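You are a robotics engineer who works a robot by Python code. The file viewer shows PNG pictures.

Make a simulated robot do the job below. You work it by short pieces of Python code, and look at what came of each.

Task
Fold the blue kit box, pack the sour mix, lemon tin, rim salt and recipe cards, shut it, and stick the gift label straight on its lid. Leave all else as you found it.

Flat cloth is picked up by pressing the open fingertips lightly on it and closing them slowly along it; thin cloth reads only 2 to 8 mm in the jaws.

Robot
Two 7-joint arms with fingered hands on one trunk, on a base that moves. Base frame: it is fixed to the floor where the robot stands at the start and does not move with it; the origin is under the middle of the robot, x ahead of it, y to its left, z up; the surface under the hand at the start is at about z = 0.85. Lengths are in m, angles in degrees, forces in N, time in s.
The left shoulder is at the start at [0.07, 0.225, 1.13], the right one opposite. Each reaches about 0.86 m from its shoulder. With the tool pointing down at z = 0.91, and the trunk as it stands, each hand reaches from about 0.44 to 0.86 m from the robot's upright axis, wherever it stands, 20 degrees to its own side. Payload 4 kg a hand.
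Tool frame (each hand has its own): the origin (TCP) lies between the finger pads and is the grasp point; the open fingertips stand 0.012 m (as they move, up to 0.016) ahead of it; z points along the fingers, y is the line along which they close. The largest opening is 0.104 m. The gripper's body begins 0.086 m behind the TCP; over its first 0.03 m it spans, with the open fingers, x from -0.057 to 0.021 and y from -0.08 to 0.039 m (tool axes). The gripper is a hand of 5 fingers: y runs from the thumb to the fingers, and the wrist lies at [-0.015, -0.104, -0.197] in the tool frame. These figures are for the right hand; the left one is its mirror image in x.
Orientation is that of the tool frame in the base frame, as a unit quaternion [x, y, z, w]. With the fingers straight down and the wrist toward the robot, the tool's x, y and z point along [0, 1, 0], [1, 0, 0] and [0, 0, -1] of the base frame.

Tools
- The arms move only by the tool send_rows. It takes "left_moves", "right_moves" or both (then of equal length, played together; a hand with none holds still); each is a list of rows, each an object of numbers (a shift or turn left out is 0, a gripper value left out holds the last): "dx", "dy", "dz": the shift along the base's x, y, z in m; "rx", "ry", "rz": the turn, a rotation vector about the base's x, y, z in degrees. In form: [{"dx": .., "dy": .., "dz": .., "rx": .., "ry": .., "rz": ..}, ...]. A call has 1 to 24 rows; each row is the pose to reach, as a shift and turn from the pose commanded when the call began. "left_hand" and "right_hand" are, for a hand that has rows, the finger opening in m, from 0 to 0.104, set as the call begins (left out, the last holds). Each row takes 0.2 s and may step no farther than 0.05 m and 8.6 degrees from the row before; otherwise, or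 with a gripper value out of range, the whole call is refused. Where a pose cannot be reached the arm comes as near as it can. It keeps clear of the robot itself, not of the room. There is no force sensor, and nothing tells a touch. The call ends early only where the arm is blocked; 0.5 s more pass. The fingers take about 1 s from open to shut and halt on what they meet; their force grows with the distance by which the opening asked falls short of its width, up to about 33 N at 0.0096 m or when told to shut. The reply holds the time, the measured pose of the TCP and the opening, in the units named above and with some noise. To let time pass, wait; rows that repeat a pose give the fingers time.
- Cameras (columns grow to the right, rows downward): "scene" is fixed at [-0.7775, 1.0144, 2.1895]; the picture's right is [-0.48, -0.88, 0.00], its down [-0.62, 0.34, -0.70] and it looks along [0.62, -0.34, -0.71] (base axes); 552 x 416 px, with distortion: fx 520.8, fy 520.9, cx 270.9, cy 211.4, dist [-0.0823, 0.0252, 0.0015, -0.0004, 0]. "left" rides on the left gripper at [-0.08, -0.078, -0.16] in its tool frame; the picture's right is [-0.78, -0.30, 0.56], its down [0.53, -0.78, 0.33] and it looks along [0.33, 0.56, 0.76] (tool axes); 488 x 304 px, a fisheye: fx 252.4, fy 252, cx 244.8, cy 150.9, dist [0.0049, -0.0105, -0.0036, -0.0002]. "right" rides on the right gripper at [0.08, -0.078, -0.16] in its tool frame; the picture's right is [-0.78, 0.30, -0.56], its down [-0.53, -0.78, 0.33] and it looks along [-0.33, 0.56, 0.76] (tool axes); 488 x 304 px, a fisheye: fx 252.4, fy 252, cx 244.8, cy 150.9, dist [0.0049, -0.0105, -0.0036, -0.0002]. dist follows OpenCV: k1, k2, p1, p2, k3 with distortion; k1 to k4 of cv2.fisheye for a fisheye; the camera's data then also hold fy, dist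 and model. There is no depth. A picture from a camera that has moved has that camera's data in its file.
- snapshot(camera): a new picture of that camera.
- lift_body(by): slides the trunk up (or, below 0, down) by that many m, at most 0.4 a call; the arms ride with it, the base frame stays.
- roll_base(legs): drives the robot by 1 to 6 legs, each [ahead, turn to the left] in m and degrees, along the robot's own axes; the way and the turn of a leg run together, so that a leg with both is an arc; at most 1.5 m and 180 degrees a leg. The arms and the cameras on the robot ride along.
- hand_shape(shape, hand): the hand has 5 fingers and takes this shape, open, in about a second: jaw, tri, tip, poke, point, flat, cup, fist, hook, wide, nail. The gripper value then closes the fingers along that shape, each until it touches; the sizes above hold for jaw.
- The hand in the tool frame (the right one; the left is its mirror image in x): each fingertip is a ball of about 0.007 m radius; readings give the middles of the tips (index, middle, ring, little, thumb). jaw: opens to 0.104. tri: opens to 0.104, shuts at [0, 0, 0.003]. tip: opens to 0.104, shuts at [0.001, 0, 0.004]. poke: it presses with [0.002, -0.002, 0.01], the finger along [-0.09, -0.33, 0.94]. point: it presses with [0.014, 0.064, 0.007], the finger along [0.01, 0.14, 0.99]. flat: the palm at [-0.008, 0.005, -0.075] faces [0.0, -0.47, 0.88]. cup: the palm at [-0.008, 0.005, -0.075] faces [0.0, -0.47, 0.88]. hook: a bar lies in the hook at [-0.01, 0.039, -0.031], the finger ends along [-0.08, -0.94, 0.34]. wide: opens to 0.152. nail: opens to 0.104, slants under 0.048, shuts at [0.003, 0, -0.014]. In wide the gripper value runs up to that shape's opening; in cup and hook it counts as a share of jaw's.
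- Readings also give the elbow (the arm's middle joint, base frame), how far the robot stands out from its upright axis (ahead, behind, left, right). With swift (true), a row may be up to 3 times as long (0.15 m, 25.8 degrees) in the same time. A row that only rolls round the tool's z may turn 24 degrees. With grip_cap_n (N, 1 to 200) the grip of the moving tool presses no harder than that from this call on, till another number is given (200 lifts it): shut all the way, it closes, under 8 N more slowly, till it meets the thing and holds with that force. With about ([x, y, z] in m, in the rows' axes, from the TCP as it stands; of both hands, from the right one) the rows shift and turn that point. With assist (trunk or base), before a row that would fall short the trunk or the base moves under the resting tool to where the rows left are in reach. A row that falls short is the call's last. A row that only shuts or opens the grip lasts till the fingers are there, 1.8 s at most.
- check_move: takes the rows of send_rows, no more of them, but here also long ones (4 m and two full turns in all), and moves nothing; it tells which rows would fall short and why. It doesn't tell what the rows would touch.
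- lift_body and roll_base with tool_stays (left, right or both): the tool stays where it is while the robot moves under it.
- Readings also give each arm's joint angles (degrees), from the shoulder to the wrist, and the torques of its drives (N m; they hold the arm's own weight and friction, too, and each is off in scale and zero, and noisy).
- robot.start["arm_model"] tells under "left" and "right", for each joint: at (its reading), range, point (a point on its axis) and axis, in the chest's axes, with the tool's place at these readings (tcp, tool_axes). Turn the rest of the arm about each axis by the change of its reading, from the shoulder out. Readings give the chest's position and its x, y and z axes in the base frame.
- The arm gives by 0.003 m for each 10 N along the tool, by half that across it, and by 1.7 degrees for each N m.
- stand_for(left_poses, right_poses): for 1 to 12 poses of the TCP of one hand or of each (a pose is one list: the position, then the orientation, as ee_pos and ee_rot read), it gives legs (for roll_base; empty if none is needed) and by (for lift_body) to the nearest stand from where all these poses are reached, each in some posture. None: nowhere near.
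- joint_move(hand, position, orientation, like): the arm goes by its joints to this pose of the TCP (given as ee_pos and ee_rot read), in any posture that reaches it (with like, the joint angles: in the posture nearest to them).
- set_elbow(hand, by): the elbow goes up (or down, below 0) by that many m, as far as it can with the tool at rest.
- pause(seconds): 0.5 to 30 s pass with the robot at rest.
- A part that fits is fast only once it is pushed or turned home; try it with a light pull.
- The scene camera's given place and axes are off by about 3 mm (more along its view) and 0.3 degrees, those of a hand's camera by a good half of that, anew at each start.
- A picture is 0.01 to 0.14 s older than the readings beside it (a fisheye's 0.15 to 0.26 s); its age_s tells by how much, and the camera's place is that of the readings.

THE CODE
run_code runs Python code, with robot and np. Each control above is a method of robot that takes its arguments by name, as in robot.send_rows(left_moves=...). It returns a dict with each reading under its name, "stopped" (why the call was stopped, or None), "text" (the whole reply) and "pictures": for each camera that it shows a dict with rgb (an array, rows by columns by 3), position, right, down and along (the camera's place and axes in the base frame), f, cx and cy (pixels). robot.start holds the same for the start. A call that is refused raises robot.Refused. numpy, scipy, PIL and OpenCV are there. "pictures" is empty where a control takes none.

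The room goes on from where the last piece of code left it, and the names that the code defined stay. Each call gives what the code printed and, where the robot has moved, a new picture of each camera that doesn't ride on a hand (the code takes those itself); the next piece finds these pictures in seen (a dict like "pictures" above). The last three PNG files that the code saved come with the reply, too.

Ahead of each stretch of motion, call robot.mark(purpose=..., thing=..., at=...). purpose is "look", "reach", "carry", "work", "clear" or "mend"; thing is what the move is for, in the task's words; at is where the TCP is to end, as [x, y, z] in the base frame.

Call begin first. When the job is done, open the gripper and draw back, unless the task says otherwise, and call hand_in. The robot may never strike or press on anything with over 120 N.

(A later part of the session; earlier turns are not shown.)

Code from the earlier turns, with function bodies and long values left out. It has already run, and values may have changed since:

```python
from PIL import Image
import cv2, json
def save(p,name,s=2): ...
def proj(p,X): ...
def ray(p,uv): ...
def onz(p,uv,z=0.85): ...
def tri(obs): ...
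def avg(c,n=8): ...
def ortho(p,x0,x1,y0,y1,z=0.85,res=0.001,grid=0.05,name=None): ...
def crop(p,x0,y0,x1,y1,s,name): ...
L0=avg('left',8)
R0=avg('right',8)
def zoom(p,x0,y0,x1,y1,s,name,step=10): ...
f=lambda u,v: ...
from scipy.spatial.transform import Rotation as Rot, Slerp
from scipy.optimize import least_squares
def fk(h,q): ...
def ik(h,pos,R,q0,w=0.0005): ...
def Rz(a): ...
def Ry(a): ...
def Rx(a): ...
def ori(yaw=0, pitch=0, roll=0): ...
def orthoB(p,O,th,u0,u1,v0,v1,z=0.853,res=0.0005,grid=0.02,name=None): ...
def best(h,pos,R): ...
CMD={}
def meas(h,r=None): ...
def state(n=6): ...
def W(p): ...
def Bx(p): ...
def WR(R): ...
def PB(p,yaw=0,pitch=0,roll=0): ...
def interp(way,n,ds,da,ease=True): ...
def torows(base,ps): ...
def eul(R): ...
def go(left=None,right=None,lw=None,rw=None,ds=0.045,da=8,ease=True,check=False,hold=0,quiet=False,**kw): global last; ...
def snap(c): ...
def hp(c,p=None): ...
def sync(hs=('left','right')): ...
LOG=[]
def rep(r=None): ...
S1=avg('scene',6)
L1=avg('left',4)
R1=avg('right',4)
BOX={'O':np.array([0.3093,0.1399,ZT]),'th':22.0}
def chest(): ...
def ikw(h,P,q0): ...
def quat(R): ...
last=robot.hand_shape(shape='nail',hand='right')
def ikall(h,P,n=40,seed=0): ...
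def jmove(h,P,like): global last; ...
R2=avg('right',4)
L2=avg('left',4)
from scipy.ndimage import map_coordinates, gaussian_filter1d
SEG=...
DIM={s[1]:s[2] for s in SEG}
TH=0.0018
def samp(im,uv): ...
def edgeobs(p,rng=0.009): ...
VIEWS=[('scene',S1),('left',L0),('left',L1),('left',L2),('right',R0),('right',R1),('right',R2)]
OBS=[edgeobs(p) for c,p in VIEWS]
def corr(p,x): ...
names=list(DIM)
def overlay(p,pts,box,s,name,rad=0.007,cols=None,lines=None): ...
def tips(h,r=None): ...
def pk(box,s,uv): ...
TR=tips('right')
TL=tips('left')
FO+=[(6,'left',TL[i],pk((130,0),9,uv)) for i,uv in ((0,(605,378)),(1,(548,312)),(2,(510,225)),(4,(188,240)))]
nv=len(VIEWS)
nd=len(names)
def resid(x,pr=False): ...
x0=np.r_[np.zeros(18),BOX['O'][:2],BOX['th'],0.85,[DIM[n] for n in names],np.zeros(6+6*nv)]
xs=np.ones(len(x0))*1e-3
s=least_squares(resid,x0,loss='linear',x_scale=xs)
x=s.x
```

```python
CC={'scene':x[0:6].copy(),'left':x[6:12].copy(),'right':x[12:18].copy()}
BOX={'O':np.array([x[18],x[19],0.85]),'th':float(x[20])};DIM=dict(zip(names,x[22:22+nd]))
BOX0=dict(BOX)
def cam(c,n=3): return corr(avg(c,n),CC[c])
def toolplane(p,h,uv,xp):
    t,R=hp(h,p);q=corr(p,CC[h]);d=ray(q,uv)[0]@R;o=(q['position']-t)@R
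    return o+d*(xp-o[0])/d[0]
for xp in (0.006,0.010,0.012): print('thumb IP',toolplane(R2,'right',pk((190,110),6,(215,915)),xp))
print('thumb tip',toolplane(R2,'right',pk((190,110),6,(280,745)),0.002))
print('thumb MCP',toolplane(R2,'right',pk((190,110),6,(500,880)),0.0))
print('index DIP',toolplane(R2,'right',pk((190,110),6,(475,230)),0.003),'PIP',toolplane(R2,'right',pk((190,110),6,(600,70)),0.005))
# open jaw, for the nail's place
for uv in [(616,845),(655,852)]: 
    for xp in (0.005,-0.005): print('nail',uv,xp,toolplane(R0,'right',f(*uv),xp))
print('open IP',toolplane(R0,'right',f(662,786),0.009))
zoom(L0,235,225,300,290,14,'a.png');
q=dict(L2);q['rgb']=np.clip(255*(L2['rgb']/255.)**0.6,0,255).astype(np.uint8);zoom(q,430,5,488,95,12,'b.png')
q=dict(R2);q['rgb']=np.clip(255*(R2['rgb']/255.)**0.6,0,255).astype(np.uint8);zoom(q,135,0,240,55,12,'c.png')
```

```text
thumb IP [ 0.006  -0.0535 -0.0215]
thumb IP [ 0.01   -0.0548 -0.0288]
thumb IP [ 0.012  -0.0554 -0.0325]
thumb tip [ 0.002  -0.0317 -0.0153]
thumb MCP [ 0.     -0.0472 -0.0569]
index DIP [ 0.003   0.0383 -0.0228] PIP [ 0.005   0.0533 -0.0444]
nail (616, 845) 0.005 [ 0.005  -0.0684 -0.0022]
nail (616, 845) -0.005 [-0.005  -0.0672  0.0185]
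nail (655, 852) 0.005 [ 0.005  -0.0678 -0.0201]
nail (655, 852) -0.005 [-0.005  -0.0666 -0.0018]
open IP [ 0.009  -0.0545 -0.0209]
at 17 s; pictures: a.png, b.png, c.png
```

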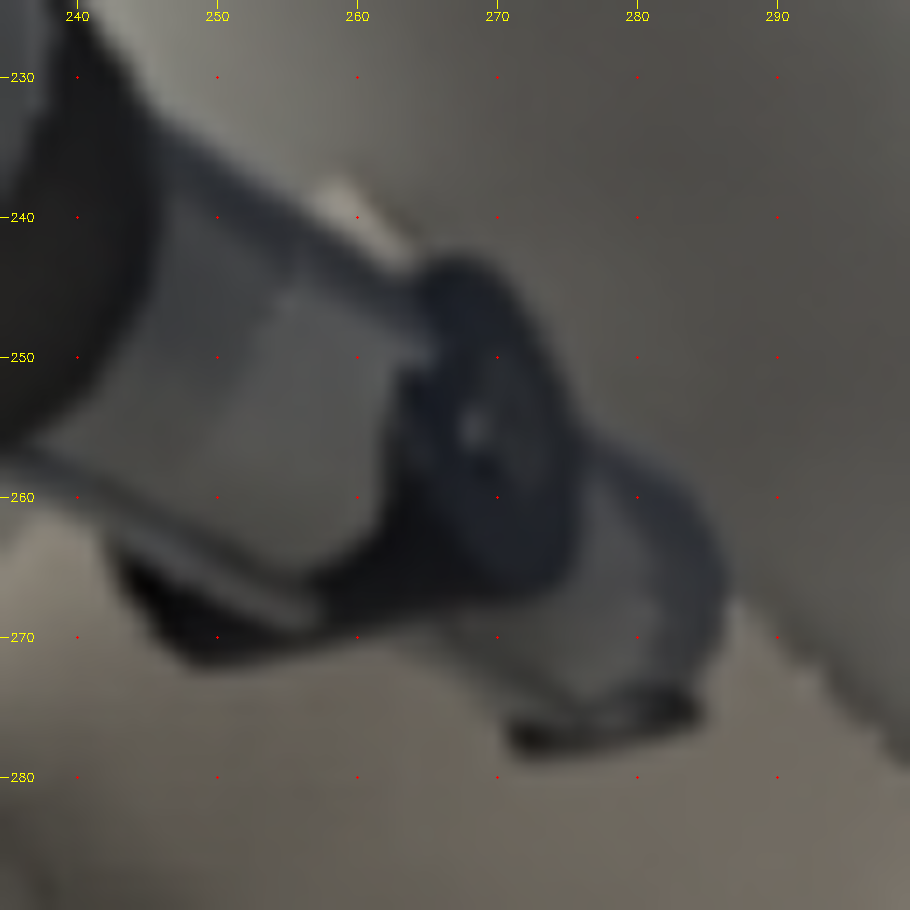

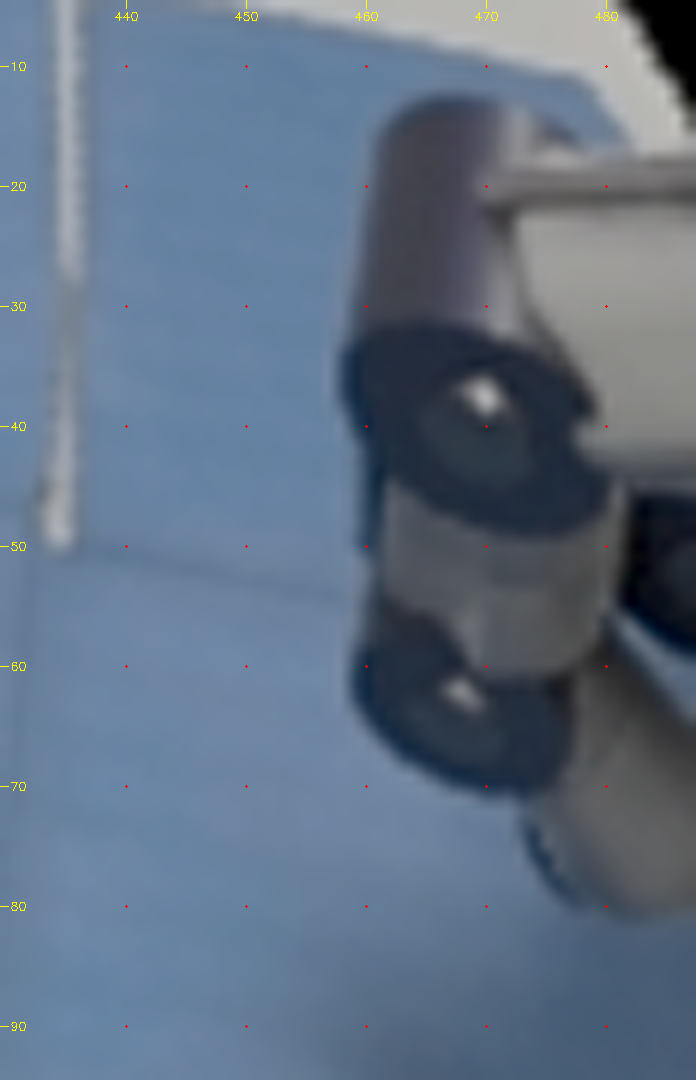

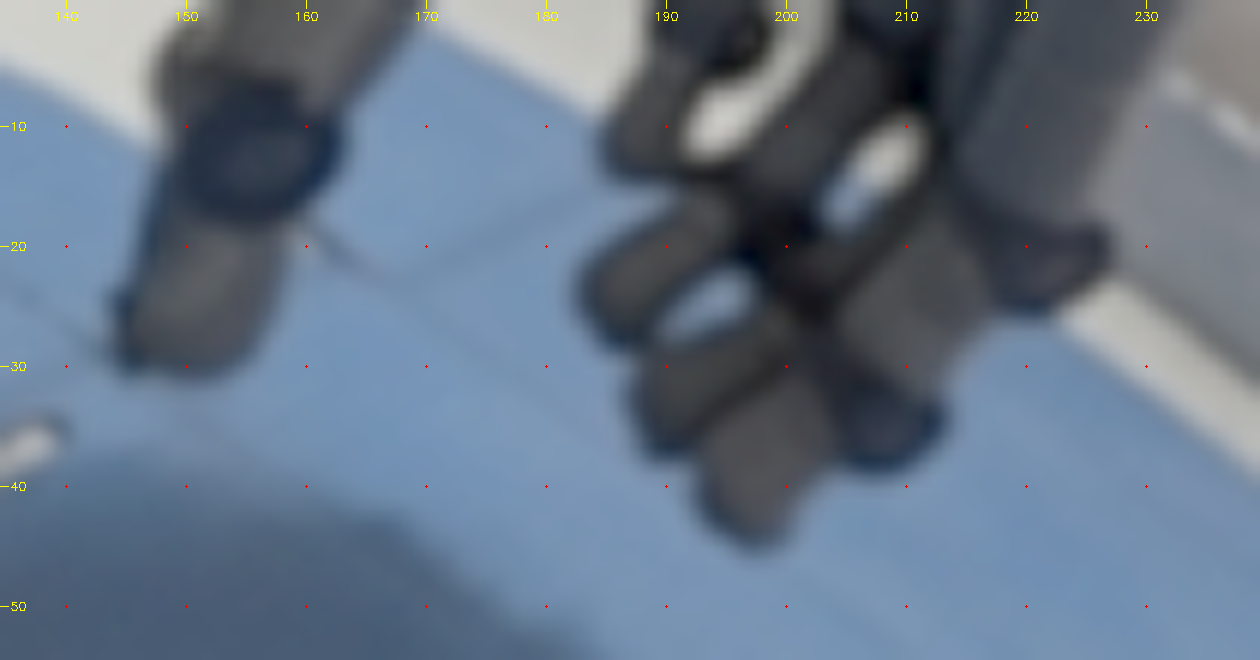

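```python
def PT(c,tip,yaw=0,pitch=0,roll=0):
    R=WR(ori(yaw,pitch,roll));return (W(c)-R@np.array(tip),R)
def tipsB(h): return (np.array([Bx(t) for t in tips(h)])*1000).round(1)
THN=np.array([0.0019,-0.0306,-0.015])
def look(s=2,scene=False):
    global LL,RR
    LL=cam('left');RR=cam('right')
    g=lambda p:np.clip(255*(p['rgb']/255.)**0.8,0,255).astype(np.uint8)
    Image.fromarray(g(LL)).resize((488*s,304*s),Image.BICUBIC).save('L.png');Image.fromarray(g(RR)).resize((488*s,304*s),Image.BICUBIC).save('R.png')
    if scene:
        global SS
        SS=cam('scene');crop(SS,220,90,420,270,5,'S.png')
robot.mark(purpose='reach',thing='blue kit box front wall',at=list(PT((-0.174,-0.05,0.009),THN,0,7)[0]))
go([PB((0.035,0.07,0.025),-40,0),PB((0.035,0.07,0.0105),-40,0)],[PT((-0.174,-0.05,0.022),THN,0,7),PT((-0.174,-0.05,0.009),THN,0,7)],ds=0.012,da=4)
print(tipsB('left'));print(tipsB('right'));print(last['right_fingertips'],last['left_fingertips'])
look(3)
```

```text
left box [35.2 68.7 15.1] ypr [-40.3   0.5   0. ] err [ 0.2 -1.3  4.6] 0.5deg w 0.0494 jaw q [ 38  28 -58  95  38 -58  15] elb [-236.  387.  201.]
right box [-142.7  -51.    -1.9] ypr [0.1 7.  0. ] err [-0.9  0.9  0.3] 0.1deg w 0.0405 nail q [  9  31 -65 126 -20 -84  68] elb [-381. -355.  141.]
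[[55.1 43.3 11.7]
 [66.6 56.3 11.8]
 [77.4 67.9 15.6]
 [88.8 78.9 27.3]
 [10.5 90.4 11.1]]
[[-117.4  -49.2   14.8]
 [-152.   -60.4   44.6]
 [-156.1  -76.    51.7]
 [-158.   -86.7   58. ]
 [-172.5  -50.     9.7]]
[[0.0017, 0.0272, -0.0135], [-0.0094, -0.0036, -0.0472], [-0.025, -0.0068, -0.0548], [-0.0357, -0.008, -0.0613], [0.001, -0.0281, -0.0151]] [[-0.0064, 0.0316, 0.0037], [0.0109, 0.0319, 0.0036], [0.0267, 0.0327, -0.0002], [0.0425, 0.0344, -0.0119], [0.0007, -0.0329, 0.0038]]
at 19 s; pictures: scene, L.png, R.png
```

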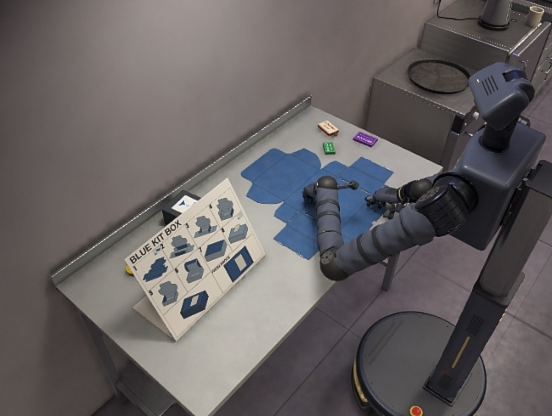

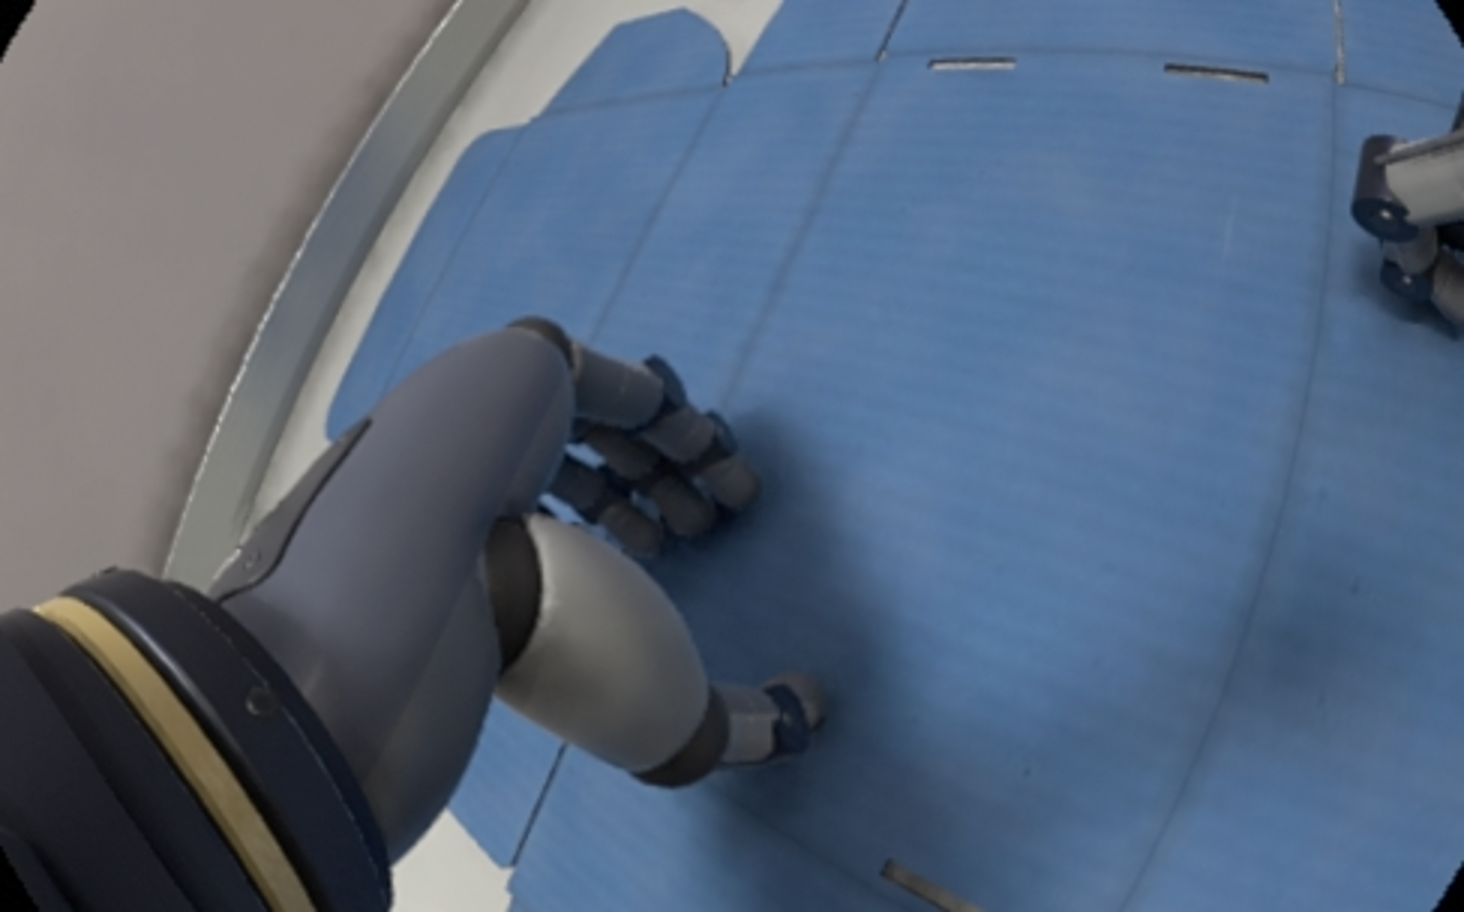

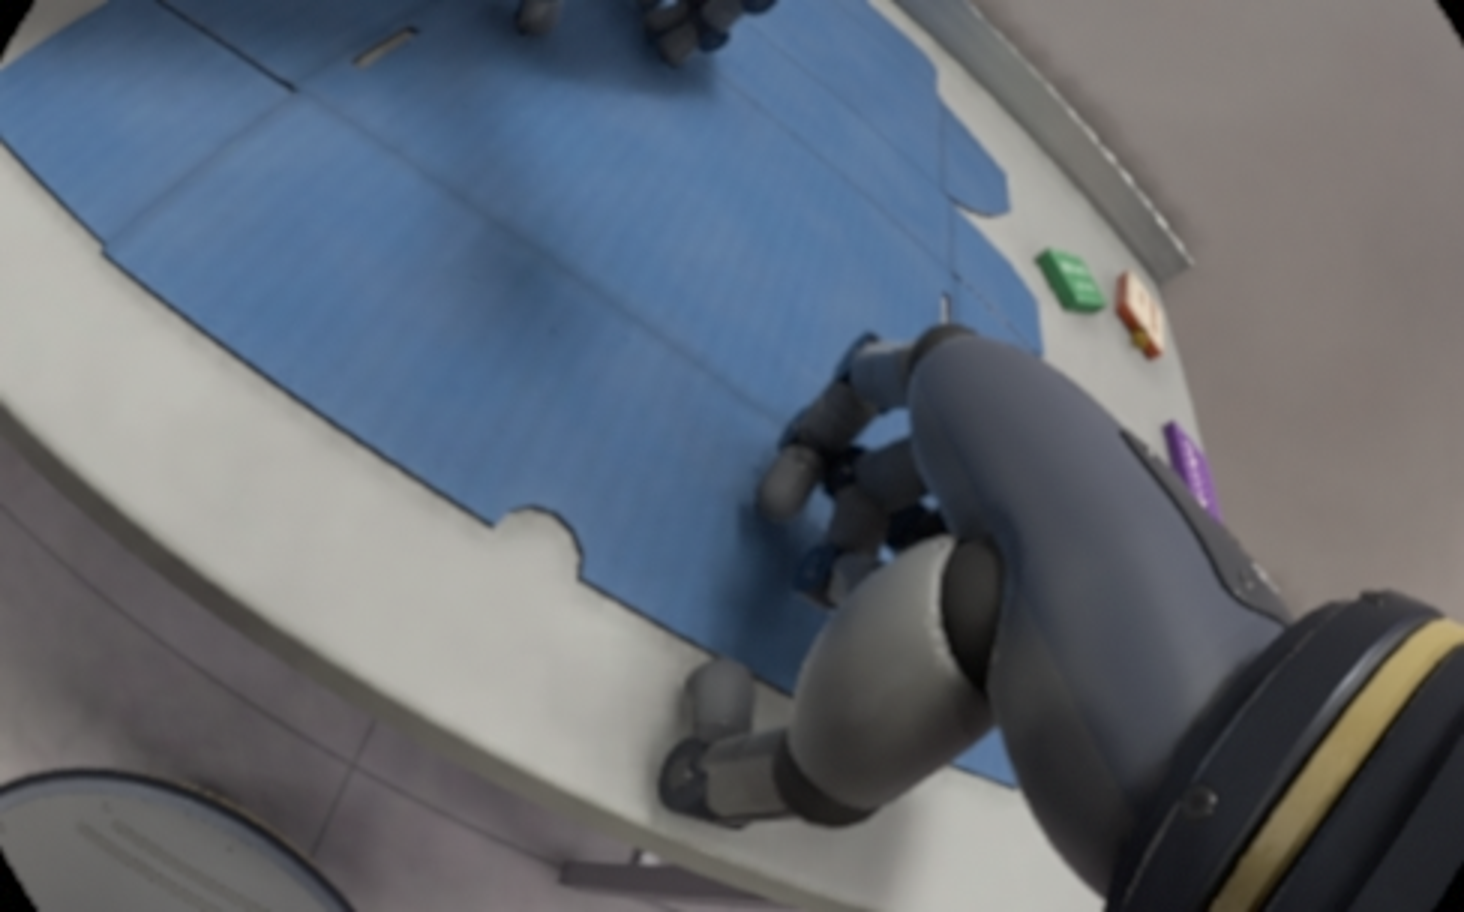

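```python
THN=np.array([0.001,-0.0281,-0.0151])
go(None,PT((-0.171,-0.05,0.0065),THN,0,9),ds=0.004,da=2)
print(tipsB('right')[[0,4]]);print(last['right_fingertips'],last['right_joint torques'])
```

```text
left box [36.1 68.6 15.3] ypr [-40.3   0.3   0.1] err [ 1.1 -1.4  4.8] 0.4deg w 0.0499 jaw q [ 38  28 -58  95  38 -58  15] elb [-234.  386.  202.]
right box [-141.1  -51.    -2.1] ypr [0.1 9.  0. ] err [-0.2 -0.   1.9] 0.1deg w 0.0405 nail q [  8  31 -65 126 -23 -83  70] elb [-381. -355.  141.]
[[-116.4  -49.3   15.5]
 [-169.9  -49.9    8.7]]
[[0.0017, 0.0272, -0.0135], [-0.0094, -0.0036, -0.0472], [-0.025, -0.0068, -0.0548], [-0.0357, -0.008, -0.0613], [0.0011, -0.0267, -0.0152]] [5.5, 2.6, 2.7, 4.81, -0.36, -0.01, 0.25]
at 19 s; pictures: scene
```

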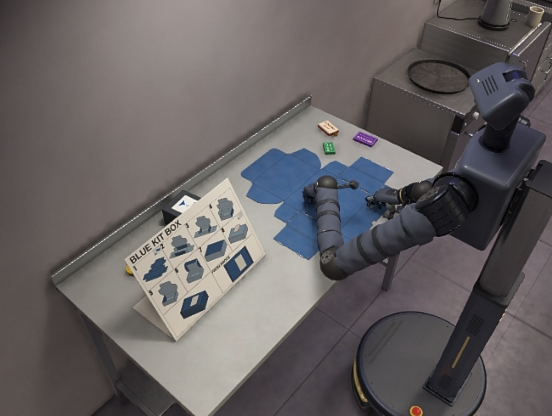

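```python
THN=np.array([0.001,-0.0267,-0.0152])
robot.mark(purpose='work',thing='blue kit box front wall',at=list(PT((-0.157,-0.05,0.0075),THN,0,9)[0]))
go(None,PT((-0.157,-0.05,0.0075),THN,0,9),ds=0.004,da=2)
print(tipsB('right')[[0,4]]);print(last['right_fingertips'],last['right_joint torques'])
look(3)
```

```text
left box [36.1 68.5 15.2] ypr [-40.3   0.4   0.1] err [ 1.1 -1.5  4.7] 0.5deg w 0.0499 jaw q [ 38  28 -58  95  38 -58  15] elb [-234.  386.  202.]
right box [-130.1  -51.5   -1.1] ypr [0.2 8.9 0. ] err [-1.9 -0.5  2.3] 0.2deg w 0.041 nail q [ 10  30 -64 124 -21 -83  69] elb [-377. -357.  139.]
[[-105.3  -49.7   16.5]
 [-161.9  -49.8    9.5]]
[[0.0017, 0.0272, -0.0135], [-0.0094, -0.0036, -0.0472], [-0.025, -0.0068, -0.0548], [-0.0357, -0.008, -0.0613], [0.0017, -0.0298, -0.0153]] [6.85, 0.94, 5.21, 4.16, -1.01, 0.45, 0.24]
at 21 s; pictures: scene, L.png, R.png
```

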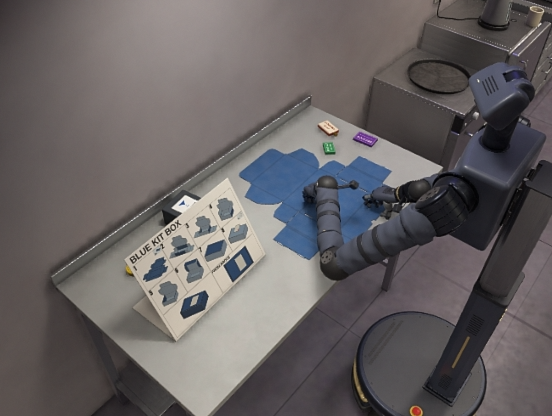

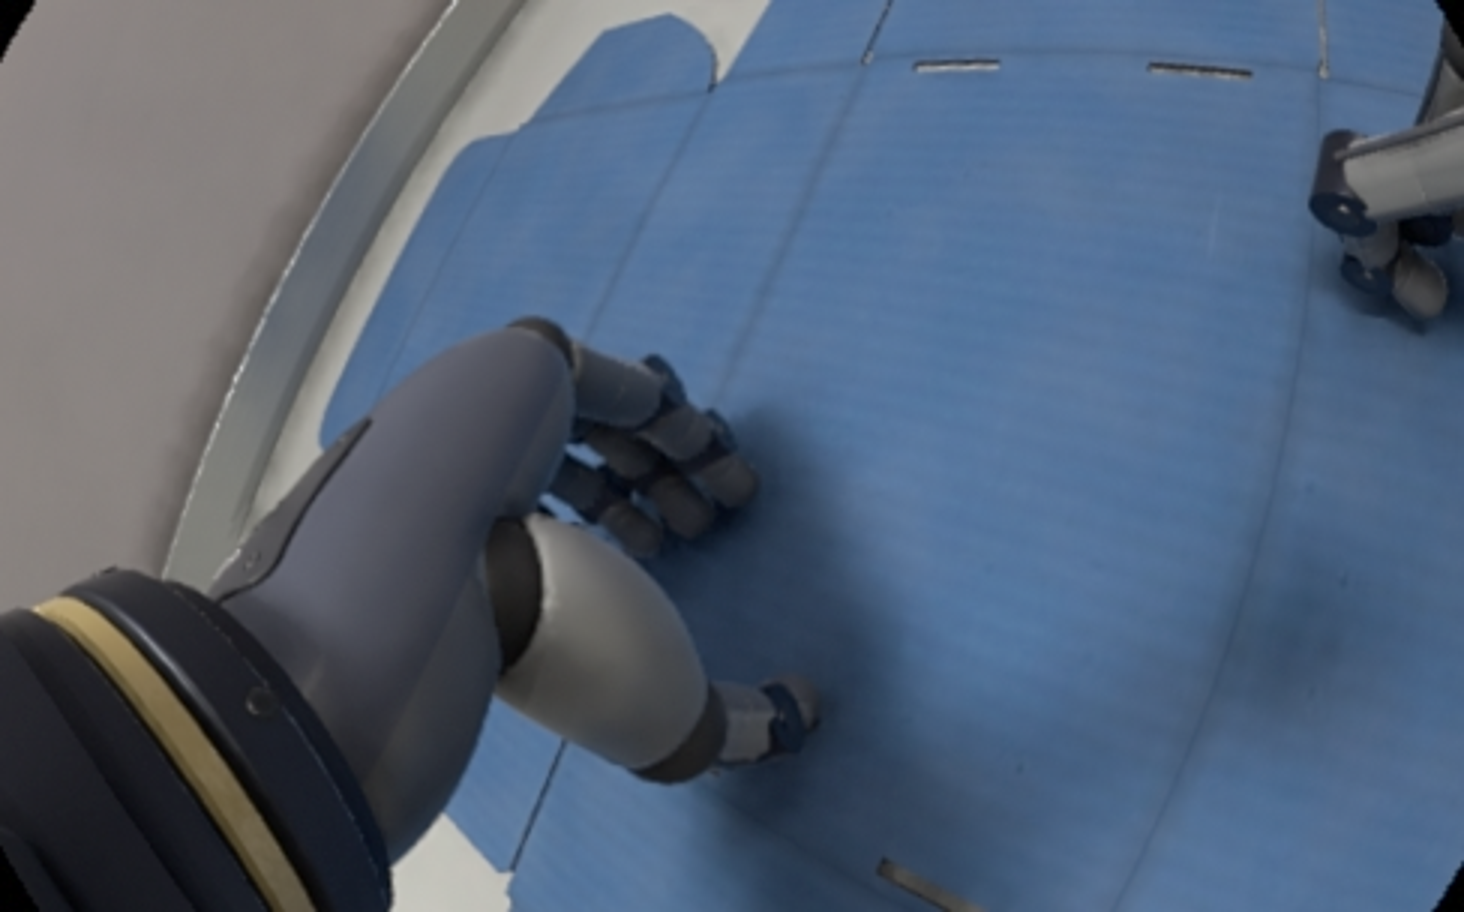

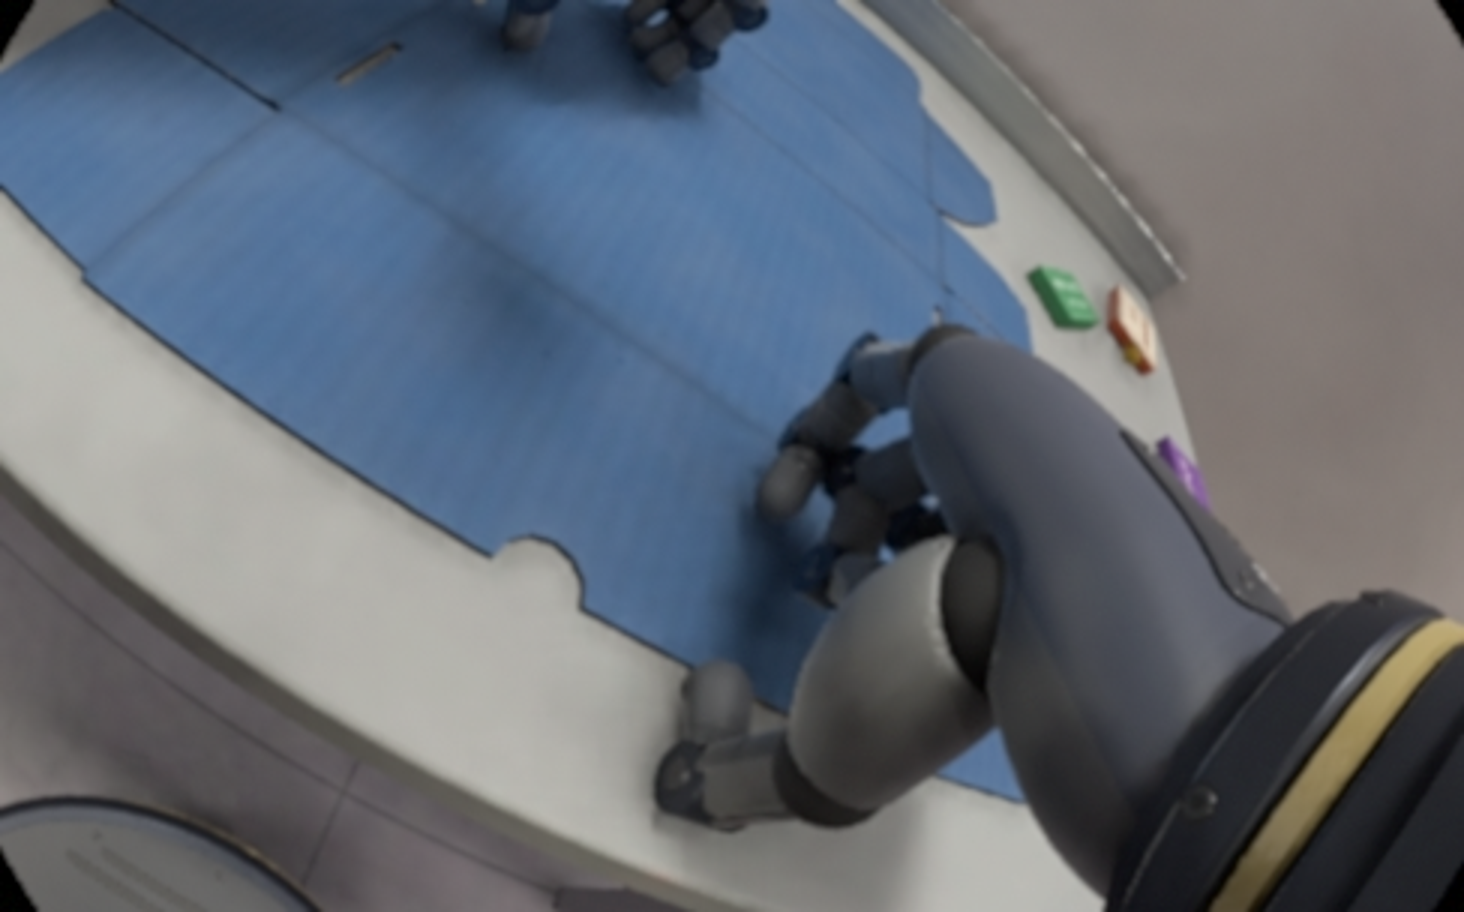

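```python
def arcF(phi,r,off=(0,0),v=-0.05,du=0.003):
    a=np.radians(phi);return np.array([-0.0813+du-r*np.cos(a)+off[0],v,r*np.sin(a)+off[1]])
go(None,[PT(arcF(p,0.0787,(0.0,0.0085)),THN,0,9) for p in (3,8,14)],ds=0.004,da=2)
print(tipsB('right')[[0,4]]);print(last['right_fingertips'],last['right_joint torques'])
look(3)
```

```text
left box [37.1 69.7 15.5] ypr [-40.3   0.2   0.1] err [ 2.1 -0.3  5. ] 0.4deg w 0.0503 jaw q [ 38  28 -58  95  38 -58  15] elb [-233.  387.  204.]
right box [-125.5  -50.1   17.8] ypr [0.1 9.2 0.1] err [0.4 0.9 1.1] 0.2deg w 0.0406 nail q [ 11  30 -63 127 -19 -85  67] elb [-372. -351.  145.]
[[-100.8  -48.4   35.5]
 [-155.3  -48.6   28.3]]
[[0.0017, 0.0272, -0.0135], [-0.0094, -0.0036, -0.0472], [-0.025, -0.0068, -0.0548], [-0.0357, -0.008, -0.0613], [0.0015, -0.0277, -0.0151]] [6.7, 1.46, 3.37, 5.33, -0.73, 0.16, 0.17]
at 22 s; pictures: scene, L.png, R.png
```

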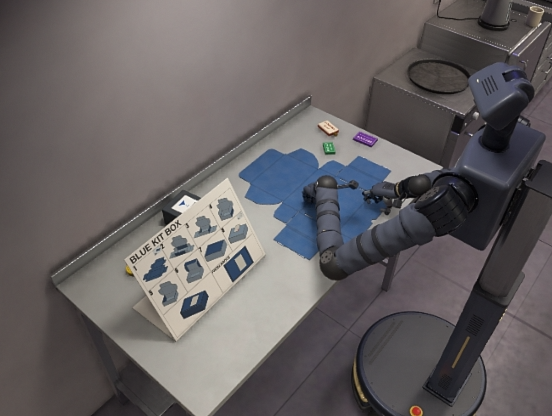

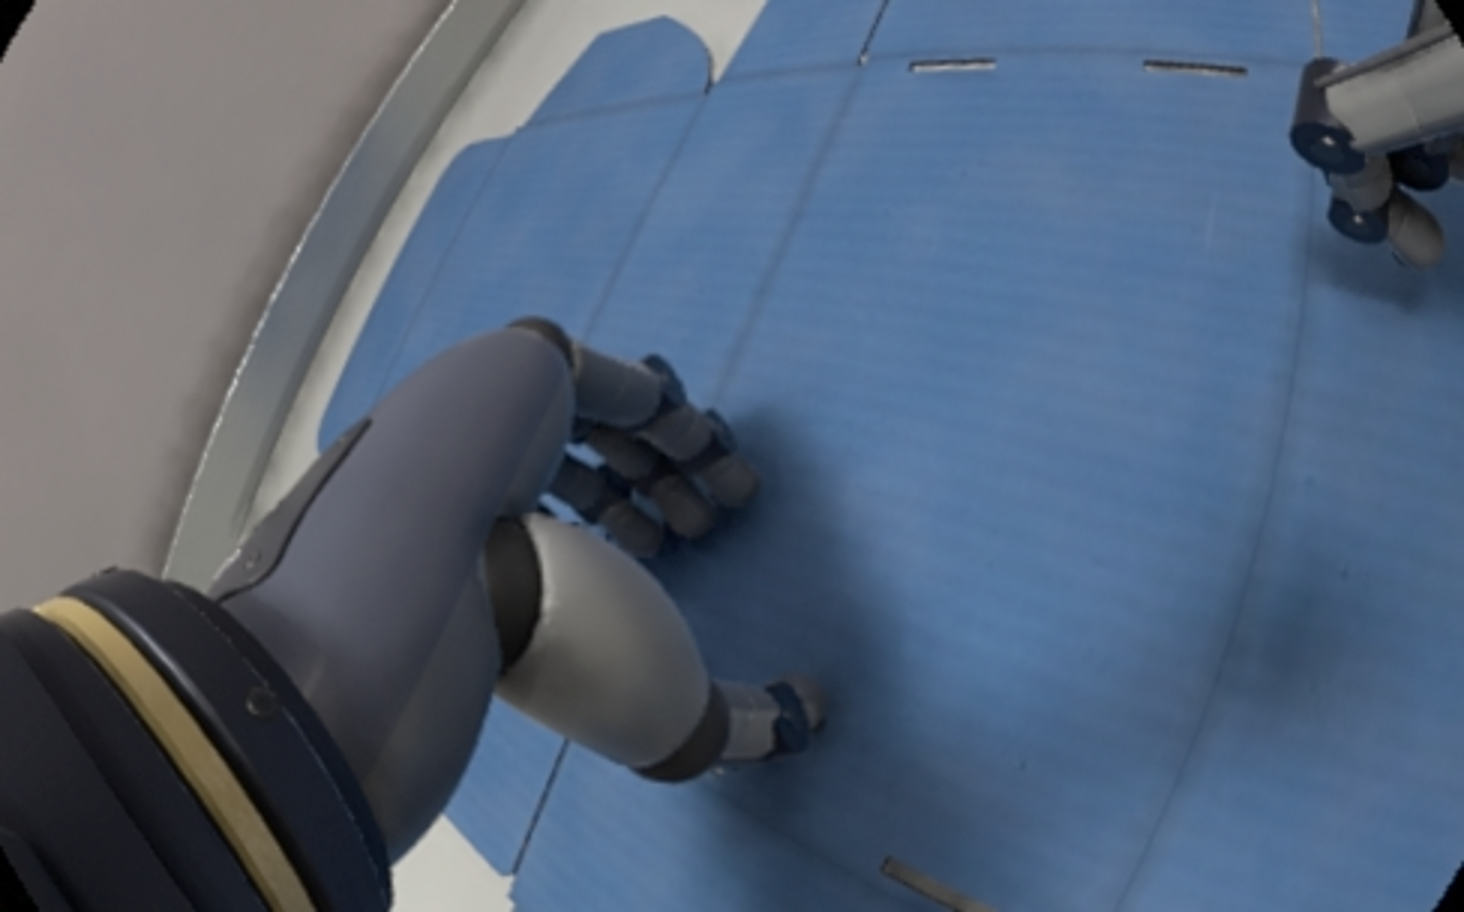

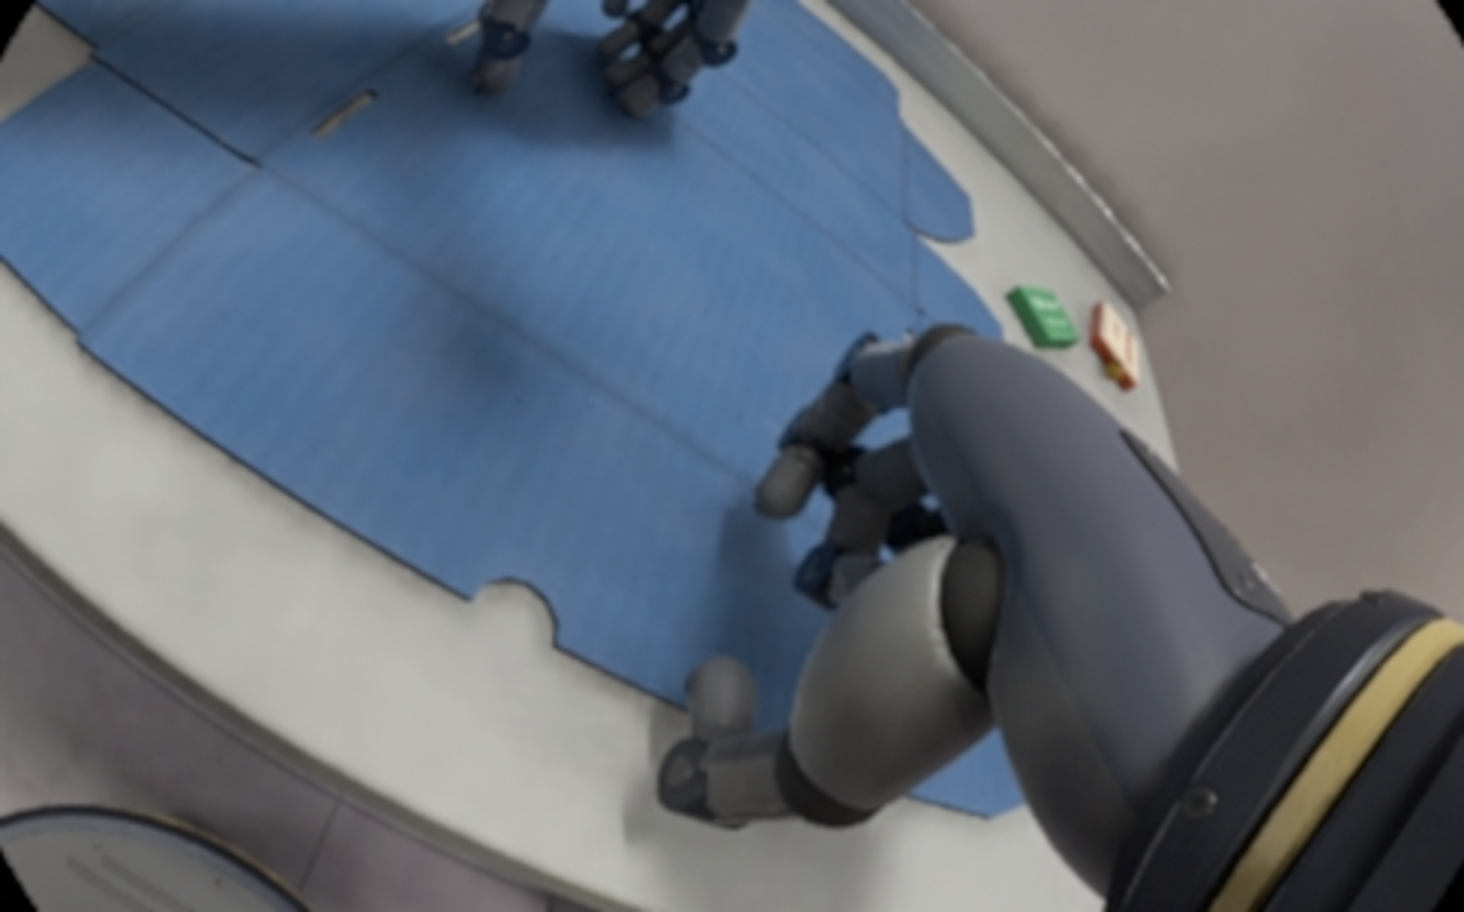

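```python
def track(views,use=None,apply=True,rng=0.009):
    global BOX
    old=dict(BOX)
    for it in range(3):
        rows=[]
        for p in views:
            for nm,ax,m,top,uv in edgeobs(p,rng):
                if use and nm not in use: continue
                X=onz(p,uv,0.85+TH*top)[0];rows.append((nm,ax,m,X,np.linalg.norm(X-p['position'])/p['f']))
        def rs(x):
            return np.array([(((X-[x[0],x[1],0])@Rz(x[2]))[0 if ax=='u' else 1]*(1 if ax=='u' else m)-DIM[nm])/w for nm,ax,m,X,w in rows])
        s=least_squares(rs,[*BOX['O'][:2],BOX['th']],loss='soft_l1',x_scale=[1e-3,1e-3,0.1])
        BOX={'O':np.array([s.x[0],s.x[1],0.85]),'th':float(s.x[2])}
    new=BOX;BOX=old
    print('n',len(rows),'rms px',np.std(s.fun).round(2),'shift',(Bx(new['O'])*1000).round(1),'dth',round(new['th']-old['th'],2))
    if apply: BOX=new
    return new
track([LL],apply=False);track([RR],apply=False);track([LL,RR])
# table edge
E=[onz(RR,f(*uv))[0] for uv in [(0,522),(200,672),(400,805),(560,900)]]
E+=[onz(corr(L1,CC['left']),((u+.5)/3-.5,(v+.5)/3-.5))[0] for u,v in [(1045,905),(1250,735),(1440,512)]]
E=np.array(E);print([(Bx(e)*1000).round(1) for e in E])
k=np.polyfit([Bx(e)[1] for e in E],[Bx(e)[0] for e in E],1);print(k,BOX['th'],BOX['th']-np.degrees(k[0]))
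orthoB(RR,BOX['O'],BOX['th'],-0.24,0.1,-0.2,0.25,z=0.85,res=0.0004,name='a.png');
```

```text
n 57 rms px 0.69 shift [5.6 1.  0. ] dth 1.37
n 37 rms px 1.74 shift [ 6.7 -0.6  0. ] dth 0.41
n 87 rms px 1.45 shift [6.  1.2 0. ] dth 1.24
[array([-204.1,  109.9,    0. ]), array([-204.4,   53.4,    0. ]), array([-209. ,    4.1,    0. ]), array([-215.6,  -36.7,    0. ]), array([-192.6,  317.8,    0. ]), array([-200.7,  165.8,    0. ]), array([-210.3,   -7.7,    0. ])]
[ 0.0581 -0.2103] 23.497468176635067 20.170068643910795
at 22 s; pictures: a.png
```

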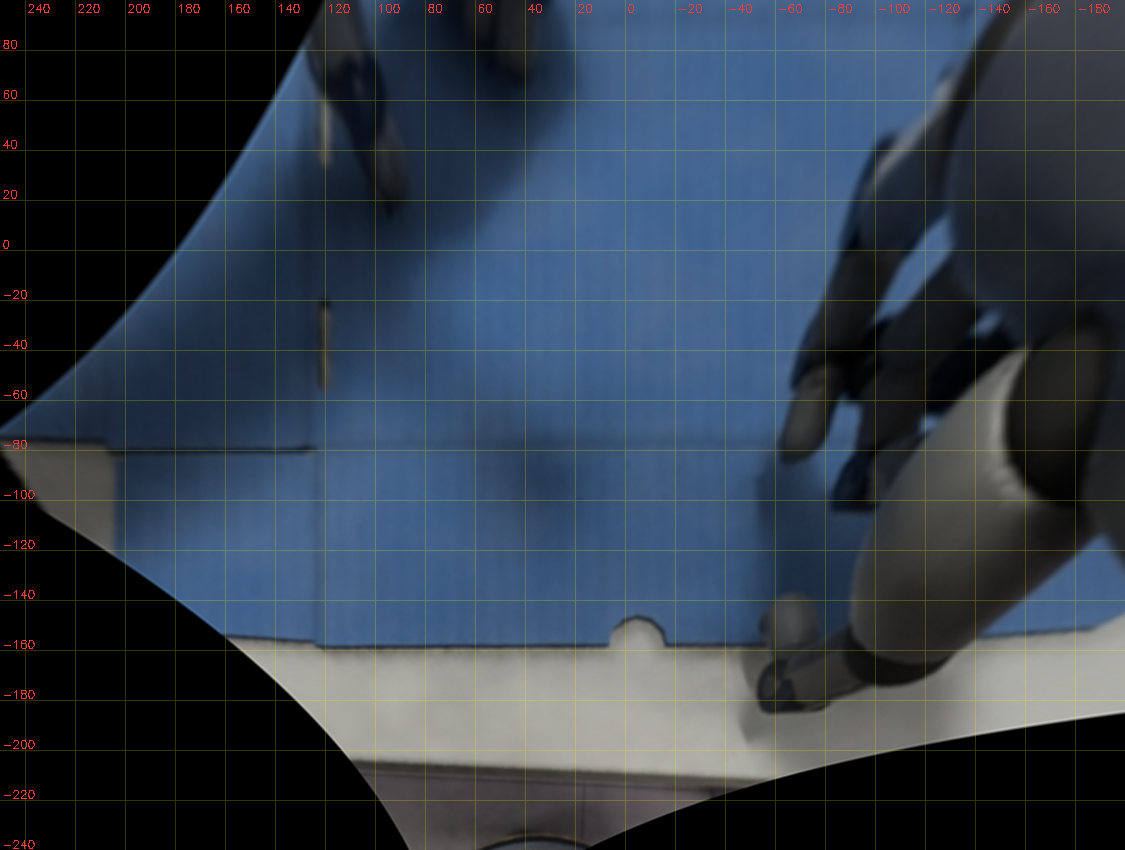

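```python
L3=avg('left',4);R3=avg('right',4);S3=avg('scene',4)
BOX1=dict(BOX)
VIEWS=[('scene',S1),('left',L0),('left',L1),('left',L2),('right',R0),('right',R1),('right',R2),('left',L3),('right',R3),('scene',S3)]
GRP=[0]*7+[1]*3
OBS=[]
for (c,p),g in zip(VIEWS,GRP):
    BOX=[BOX0,BOX1][g];OBS.append(edgeobs(corr(p,CC[c]),0.007))
BOX=BOX1
nv=len(VIEWS)
def resid(x,pr=False):
    cc={'scene':x[0:6],'left':x[6:12],'right':x[12:18]};tz=x[21];D=dict(zip(names,x[22:22+nd]))
    ao={'scene':np.zeros(3),'left':x[22+nd:25+nd],'right':x[25+nd:28+nd]};pv=x[28+nd:-3].reshape(nv,6)
    out=[];Q=[]
    for j,((c,p),ob) in enumerate(zip(VIEWS,OBS)):
        b=x[18:21] if GRP[j]==0 else x[-3:];o=np.array([b[0],b[1],0]);Rb=Rz(b[2])
        q=corr(p,cc[c]+pv[j]);q['position']=q['position']+ao[c];Q.append(q)
        X=onz(q,[k[4] for k in ob],tz+TH*np.array([k[3] for k in ob]));dist=np.linalg.norm(X-q['position'],axis=1)
        Xb=(X-o)@Rb
        e=np.array([(Xb[i,0]-D[k[0]]) if k[1]=='u' else (Xb[i,1]*k[2]-D[k[0]]) for i,k in enumerate(ob)])
        if pr: print(c,len(e),np.round(np.std(e)*1000,2),[(k[0],k[2],round(v*1000,1)) for k,v in zip(ob,e) if abs(v)>0.0016])
        sn=np.abs(X[:,2]-q['position'][2])/dist
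        out.append(e/(dist/p['f']*0.5/np.sqrt(sn)))
    for j,h,X,uv in FO:
        e=proj(Q[j],X+ao[h])[0]-uv
        out.append(e/1.0)
    for c in cc: out.append(cc[c]/(np.r_[[0.003]*3,[0.005]*3]*(1 if c=='scene' else 0.6)))
    out.append(x[22+nd:28+nd]/0.002);out.append((pv/np.r_[[0.0007]*3,[0.002]*3]).ravel())
    out.append([(D['cf']+D['cb'])/1e-4,(tz-0.85)/0.004])
    return np.concatenate(out)
x0=np.r_[np.zeros(18),BOX0['O'][:2],BOX0['th'],0.85,[DIM[n] for n in names],np.zeros(6+6*nv),BOX1['O'][:2],BOX1['th']]
xs=np.ones(len(x0))*1e-3;xs[20]=0.1;xs[-1]=0.1
s=least_squares(resid,x0,loss='soft_l1',f_scale=2,x_scale=xs);x=s.x;resid(x,True)
print(x[:18].reshape(3,6)*1000);print(x[18:22],x[-3:]);print({n:float(round(v*1000,1)) for n,v in zip(names,x[22:])});print(x[22+nd:28+nd]*1000);print(x[28+nd:-3].reshape(nv,6)*1000)
```

```text
scene 51 0.52 []
left 61 0.33 []
left 93 0.4 []
left 51 0.35 []
right 39 0.27 []
right 64 0.31 []
right 38 0.33 []
left 55 0.59 [('cf', -1, np.float64(-3.9))]
right 24 0.97 [('cs', -1, np.float64(-4.5))]
scene 49 0.65 [('cb', 1, np.float64(2.3)), ('ce', -1, np.float64(2.0))]
[[ 1.6983 -2.1228  3.2405 -1.7477  2.1788  0.1177]
 [ 1.219   2.0222 -0.591  -2.5383  3.1628 -0.6013]
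 [-0.6205 -0.7426  0.9726 -0.295   2.391  -1.4088]]
[ 0.307   0.135  22.3099  0.8497] [ 0.3111  0.1389 23.7651]
{'fw': -160.2, 'ear': 199.3, 'inner': 286.1, 'dust': 182.8, 'tuckw': 109.5, 'tuck': 390.0, 'innerF': -78.0, 'innerB': 77.1, 'cf': -81.2, 'cb': 81.2, 'cl': 159.0, 'ct': 318.0, 'cs': 125.2, 'ce': 122.3, 'cd': 114.1}
[-0.6575 -0.2134  2.0201 -0.3405  1.7226 -1.5695]
[[ 0.0608 -0.0737  0.0935 -0.0197  0.5249 -0.0457]
 [ 1.044  -0.5242  0.5985 -0.0361  0.6402  0.1286]
 [-0.1343  0.9376 -1.1793  0.3435  0.3332  0.3523]
 [-0.7838 -0.538  -0.334   0.2253 -0.209  -0.4672]
 [-0.1118 -0.1256  0.0944  0.1463  0.1131 -0.1471]
 [ 0.3753 -0.0368 -0.8251 -0.0942  0.9057  0.08  ]
 [-0.0213 -0.611   0.2654  1.9989 -0.1428 -0.8193]
 [ 0.1562  0.5118  0.6483 -1.7071  0.4917 -0.282 ]
 [-0.3311  0.6803  0.5327 -2.2651  0.1335  0.2606]
 [ 0.0283 -0.0354  0.062  -0.2563 -0.18    0.0645]]
at 22 s; pictures: none, as the robot has not moved
```

```python
CC={'scene':x[0:6].copy(),'left':x[6:12].copy(),'right':x[12:18].copy()}
AO={'scene':np.zeros(3),'left':x[22+nd:25+nd].copy(),'right':x[25+nd:28+nd].copy()}
DIM=dict(zip(names,x[22:22+nd]))
def cam(c,n=3):
    raw=avg(c,n);q=corr(raw,CC[c]);q['position']=q['position']+AO[c];q['raw']=raw;return q
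BOX={'O':np.array([x[-3],x[-2],0.85]),'th':float(x[-1])}
TAB={'O':W((-0.209,0,0)),'th':20.9}
def Tb(p): return (np.array(p)-TAB['O'])@Rz(TAB['th'])
def TW(p): return Rz(TAB['th'])@np.array(p,float)+TAB['O']
def carry(P,B0,B1):
    R=Rz(B1['th']-B0['th']);return (B1['O']+R@(P[0]-B0['O']),R@P[1])
B0=dict(BOX);B1={'O':TW((0.209-0.045,0,0)),'th':21.2}
Lt=carry(CMD['left'],B0,B1)
BOX=B1
Rt=PT((-0.185,-0.075,0.03),THN,20,9)
go(Lt,Rt,ds=0.012,da=3,check=True)
```

```text
8 rows; every row is in reach
left fingertips at the last pose, as now bent (base frame): [[0.306, 0.171, 0.856], [0.312, 0.187, 0.856], [0.318, 0.202, 0.86], [0.325, 0.216, 0.872], [0.247, 0.199, 0.857]]
right fingertips at the last pose, as now bent (base frame): [[0.167, 0.012, 0.887], [0.147, -0.02, 0.915], [0.155, -0.034, 0.922], [0.16, -0.044, 0.929], [0.127, -0.024, 0.88]]
at 22 s; pictures: scene
```

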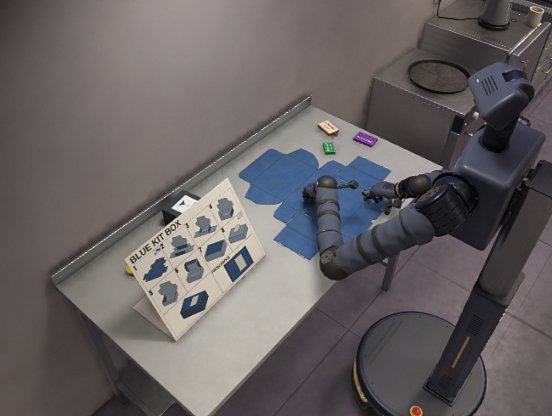

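```python
robot.mark(purpose='work',thing='blue kit box blank, drawn to the table edge',at=list(Lt[0]))
go(Lt,Rt,ds=0.012,da=3)
look(2)
track([LL],rng=0.012,apply=False);track([RR],rng=0.012,apply=False)
```

```text
left box [32.9 66.3 16.1] ypr [-41.6   0.3   0.2] err [ 1.3 -1.5  5.6] 0.4deg w 0.0498 jaw q [ 35  30 -59 102  34 -60  17] elb [-220.  402.  194.]
right box [-157.3  -67.    20.4] ypr [20.   9.2  0.1] err [ 0.3 -0.9  1.2] 0.2deg w 0.0406 nail q [  7  47 -70 138 -19 -70  63] elb [-349. -429.  194.]
n 16 rms px 1.86 shift [-2244.9   -89.3     0. ] dth 2.36
n 14 rms px 1.58 shift [2.2 5.5 0. ] dth 2.38
at 24 s; pictures: scene, L.png, R.png
```

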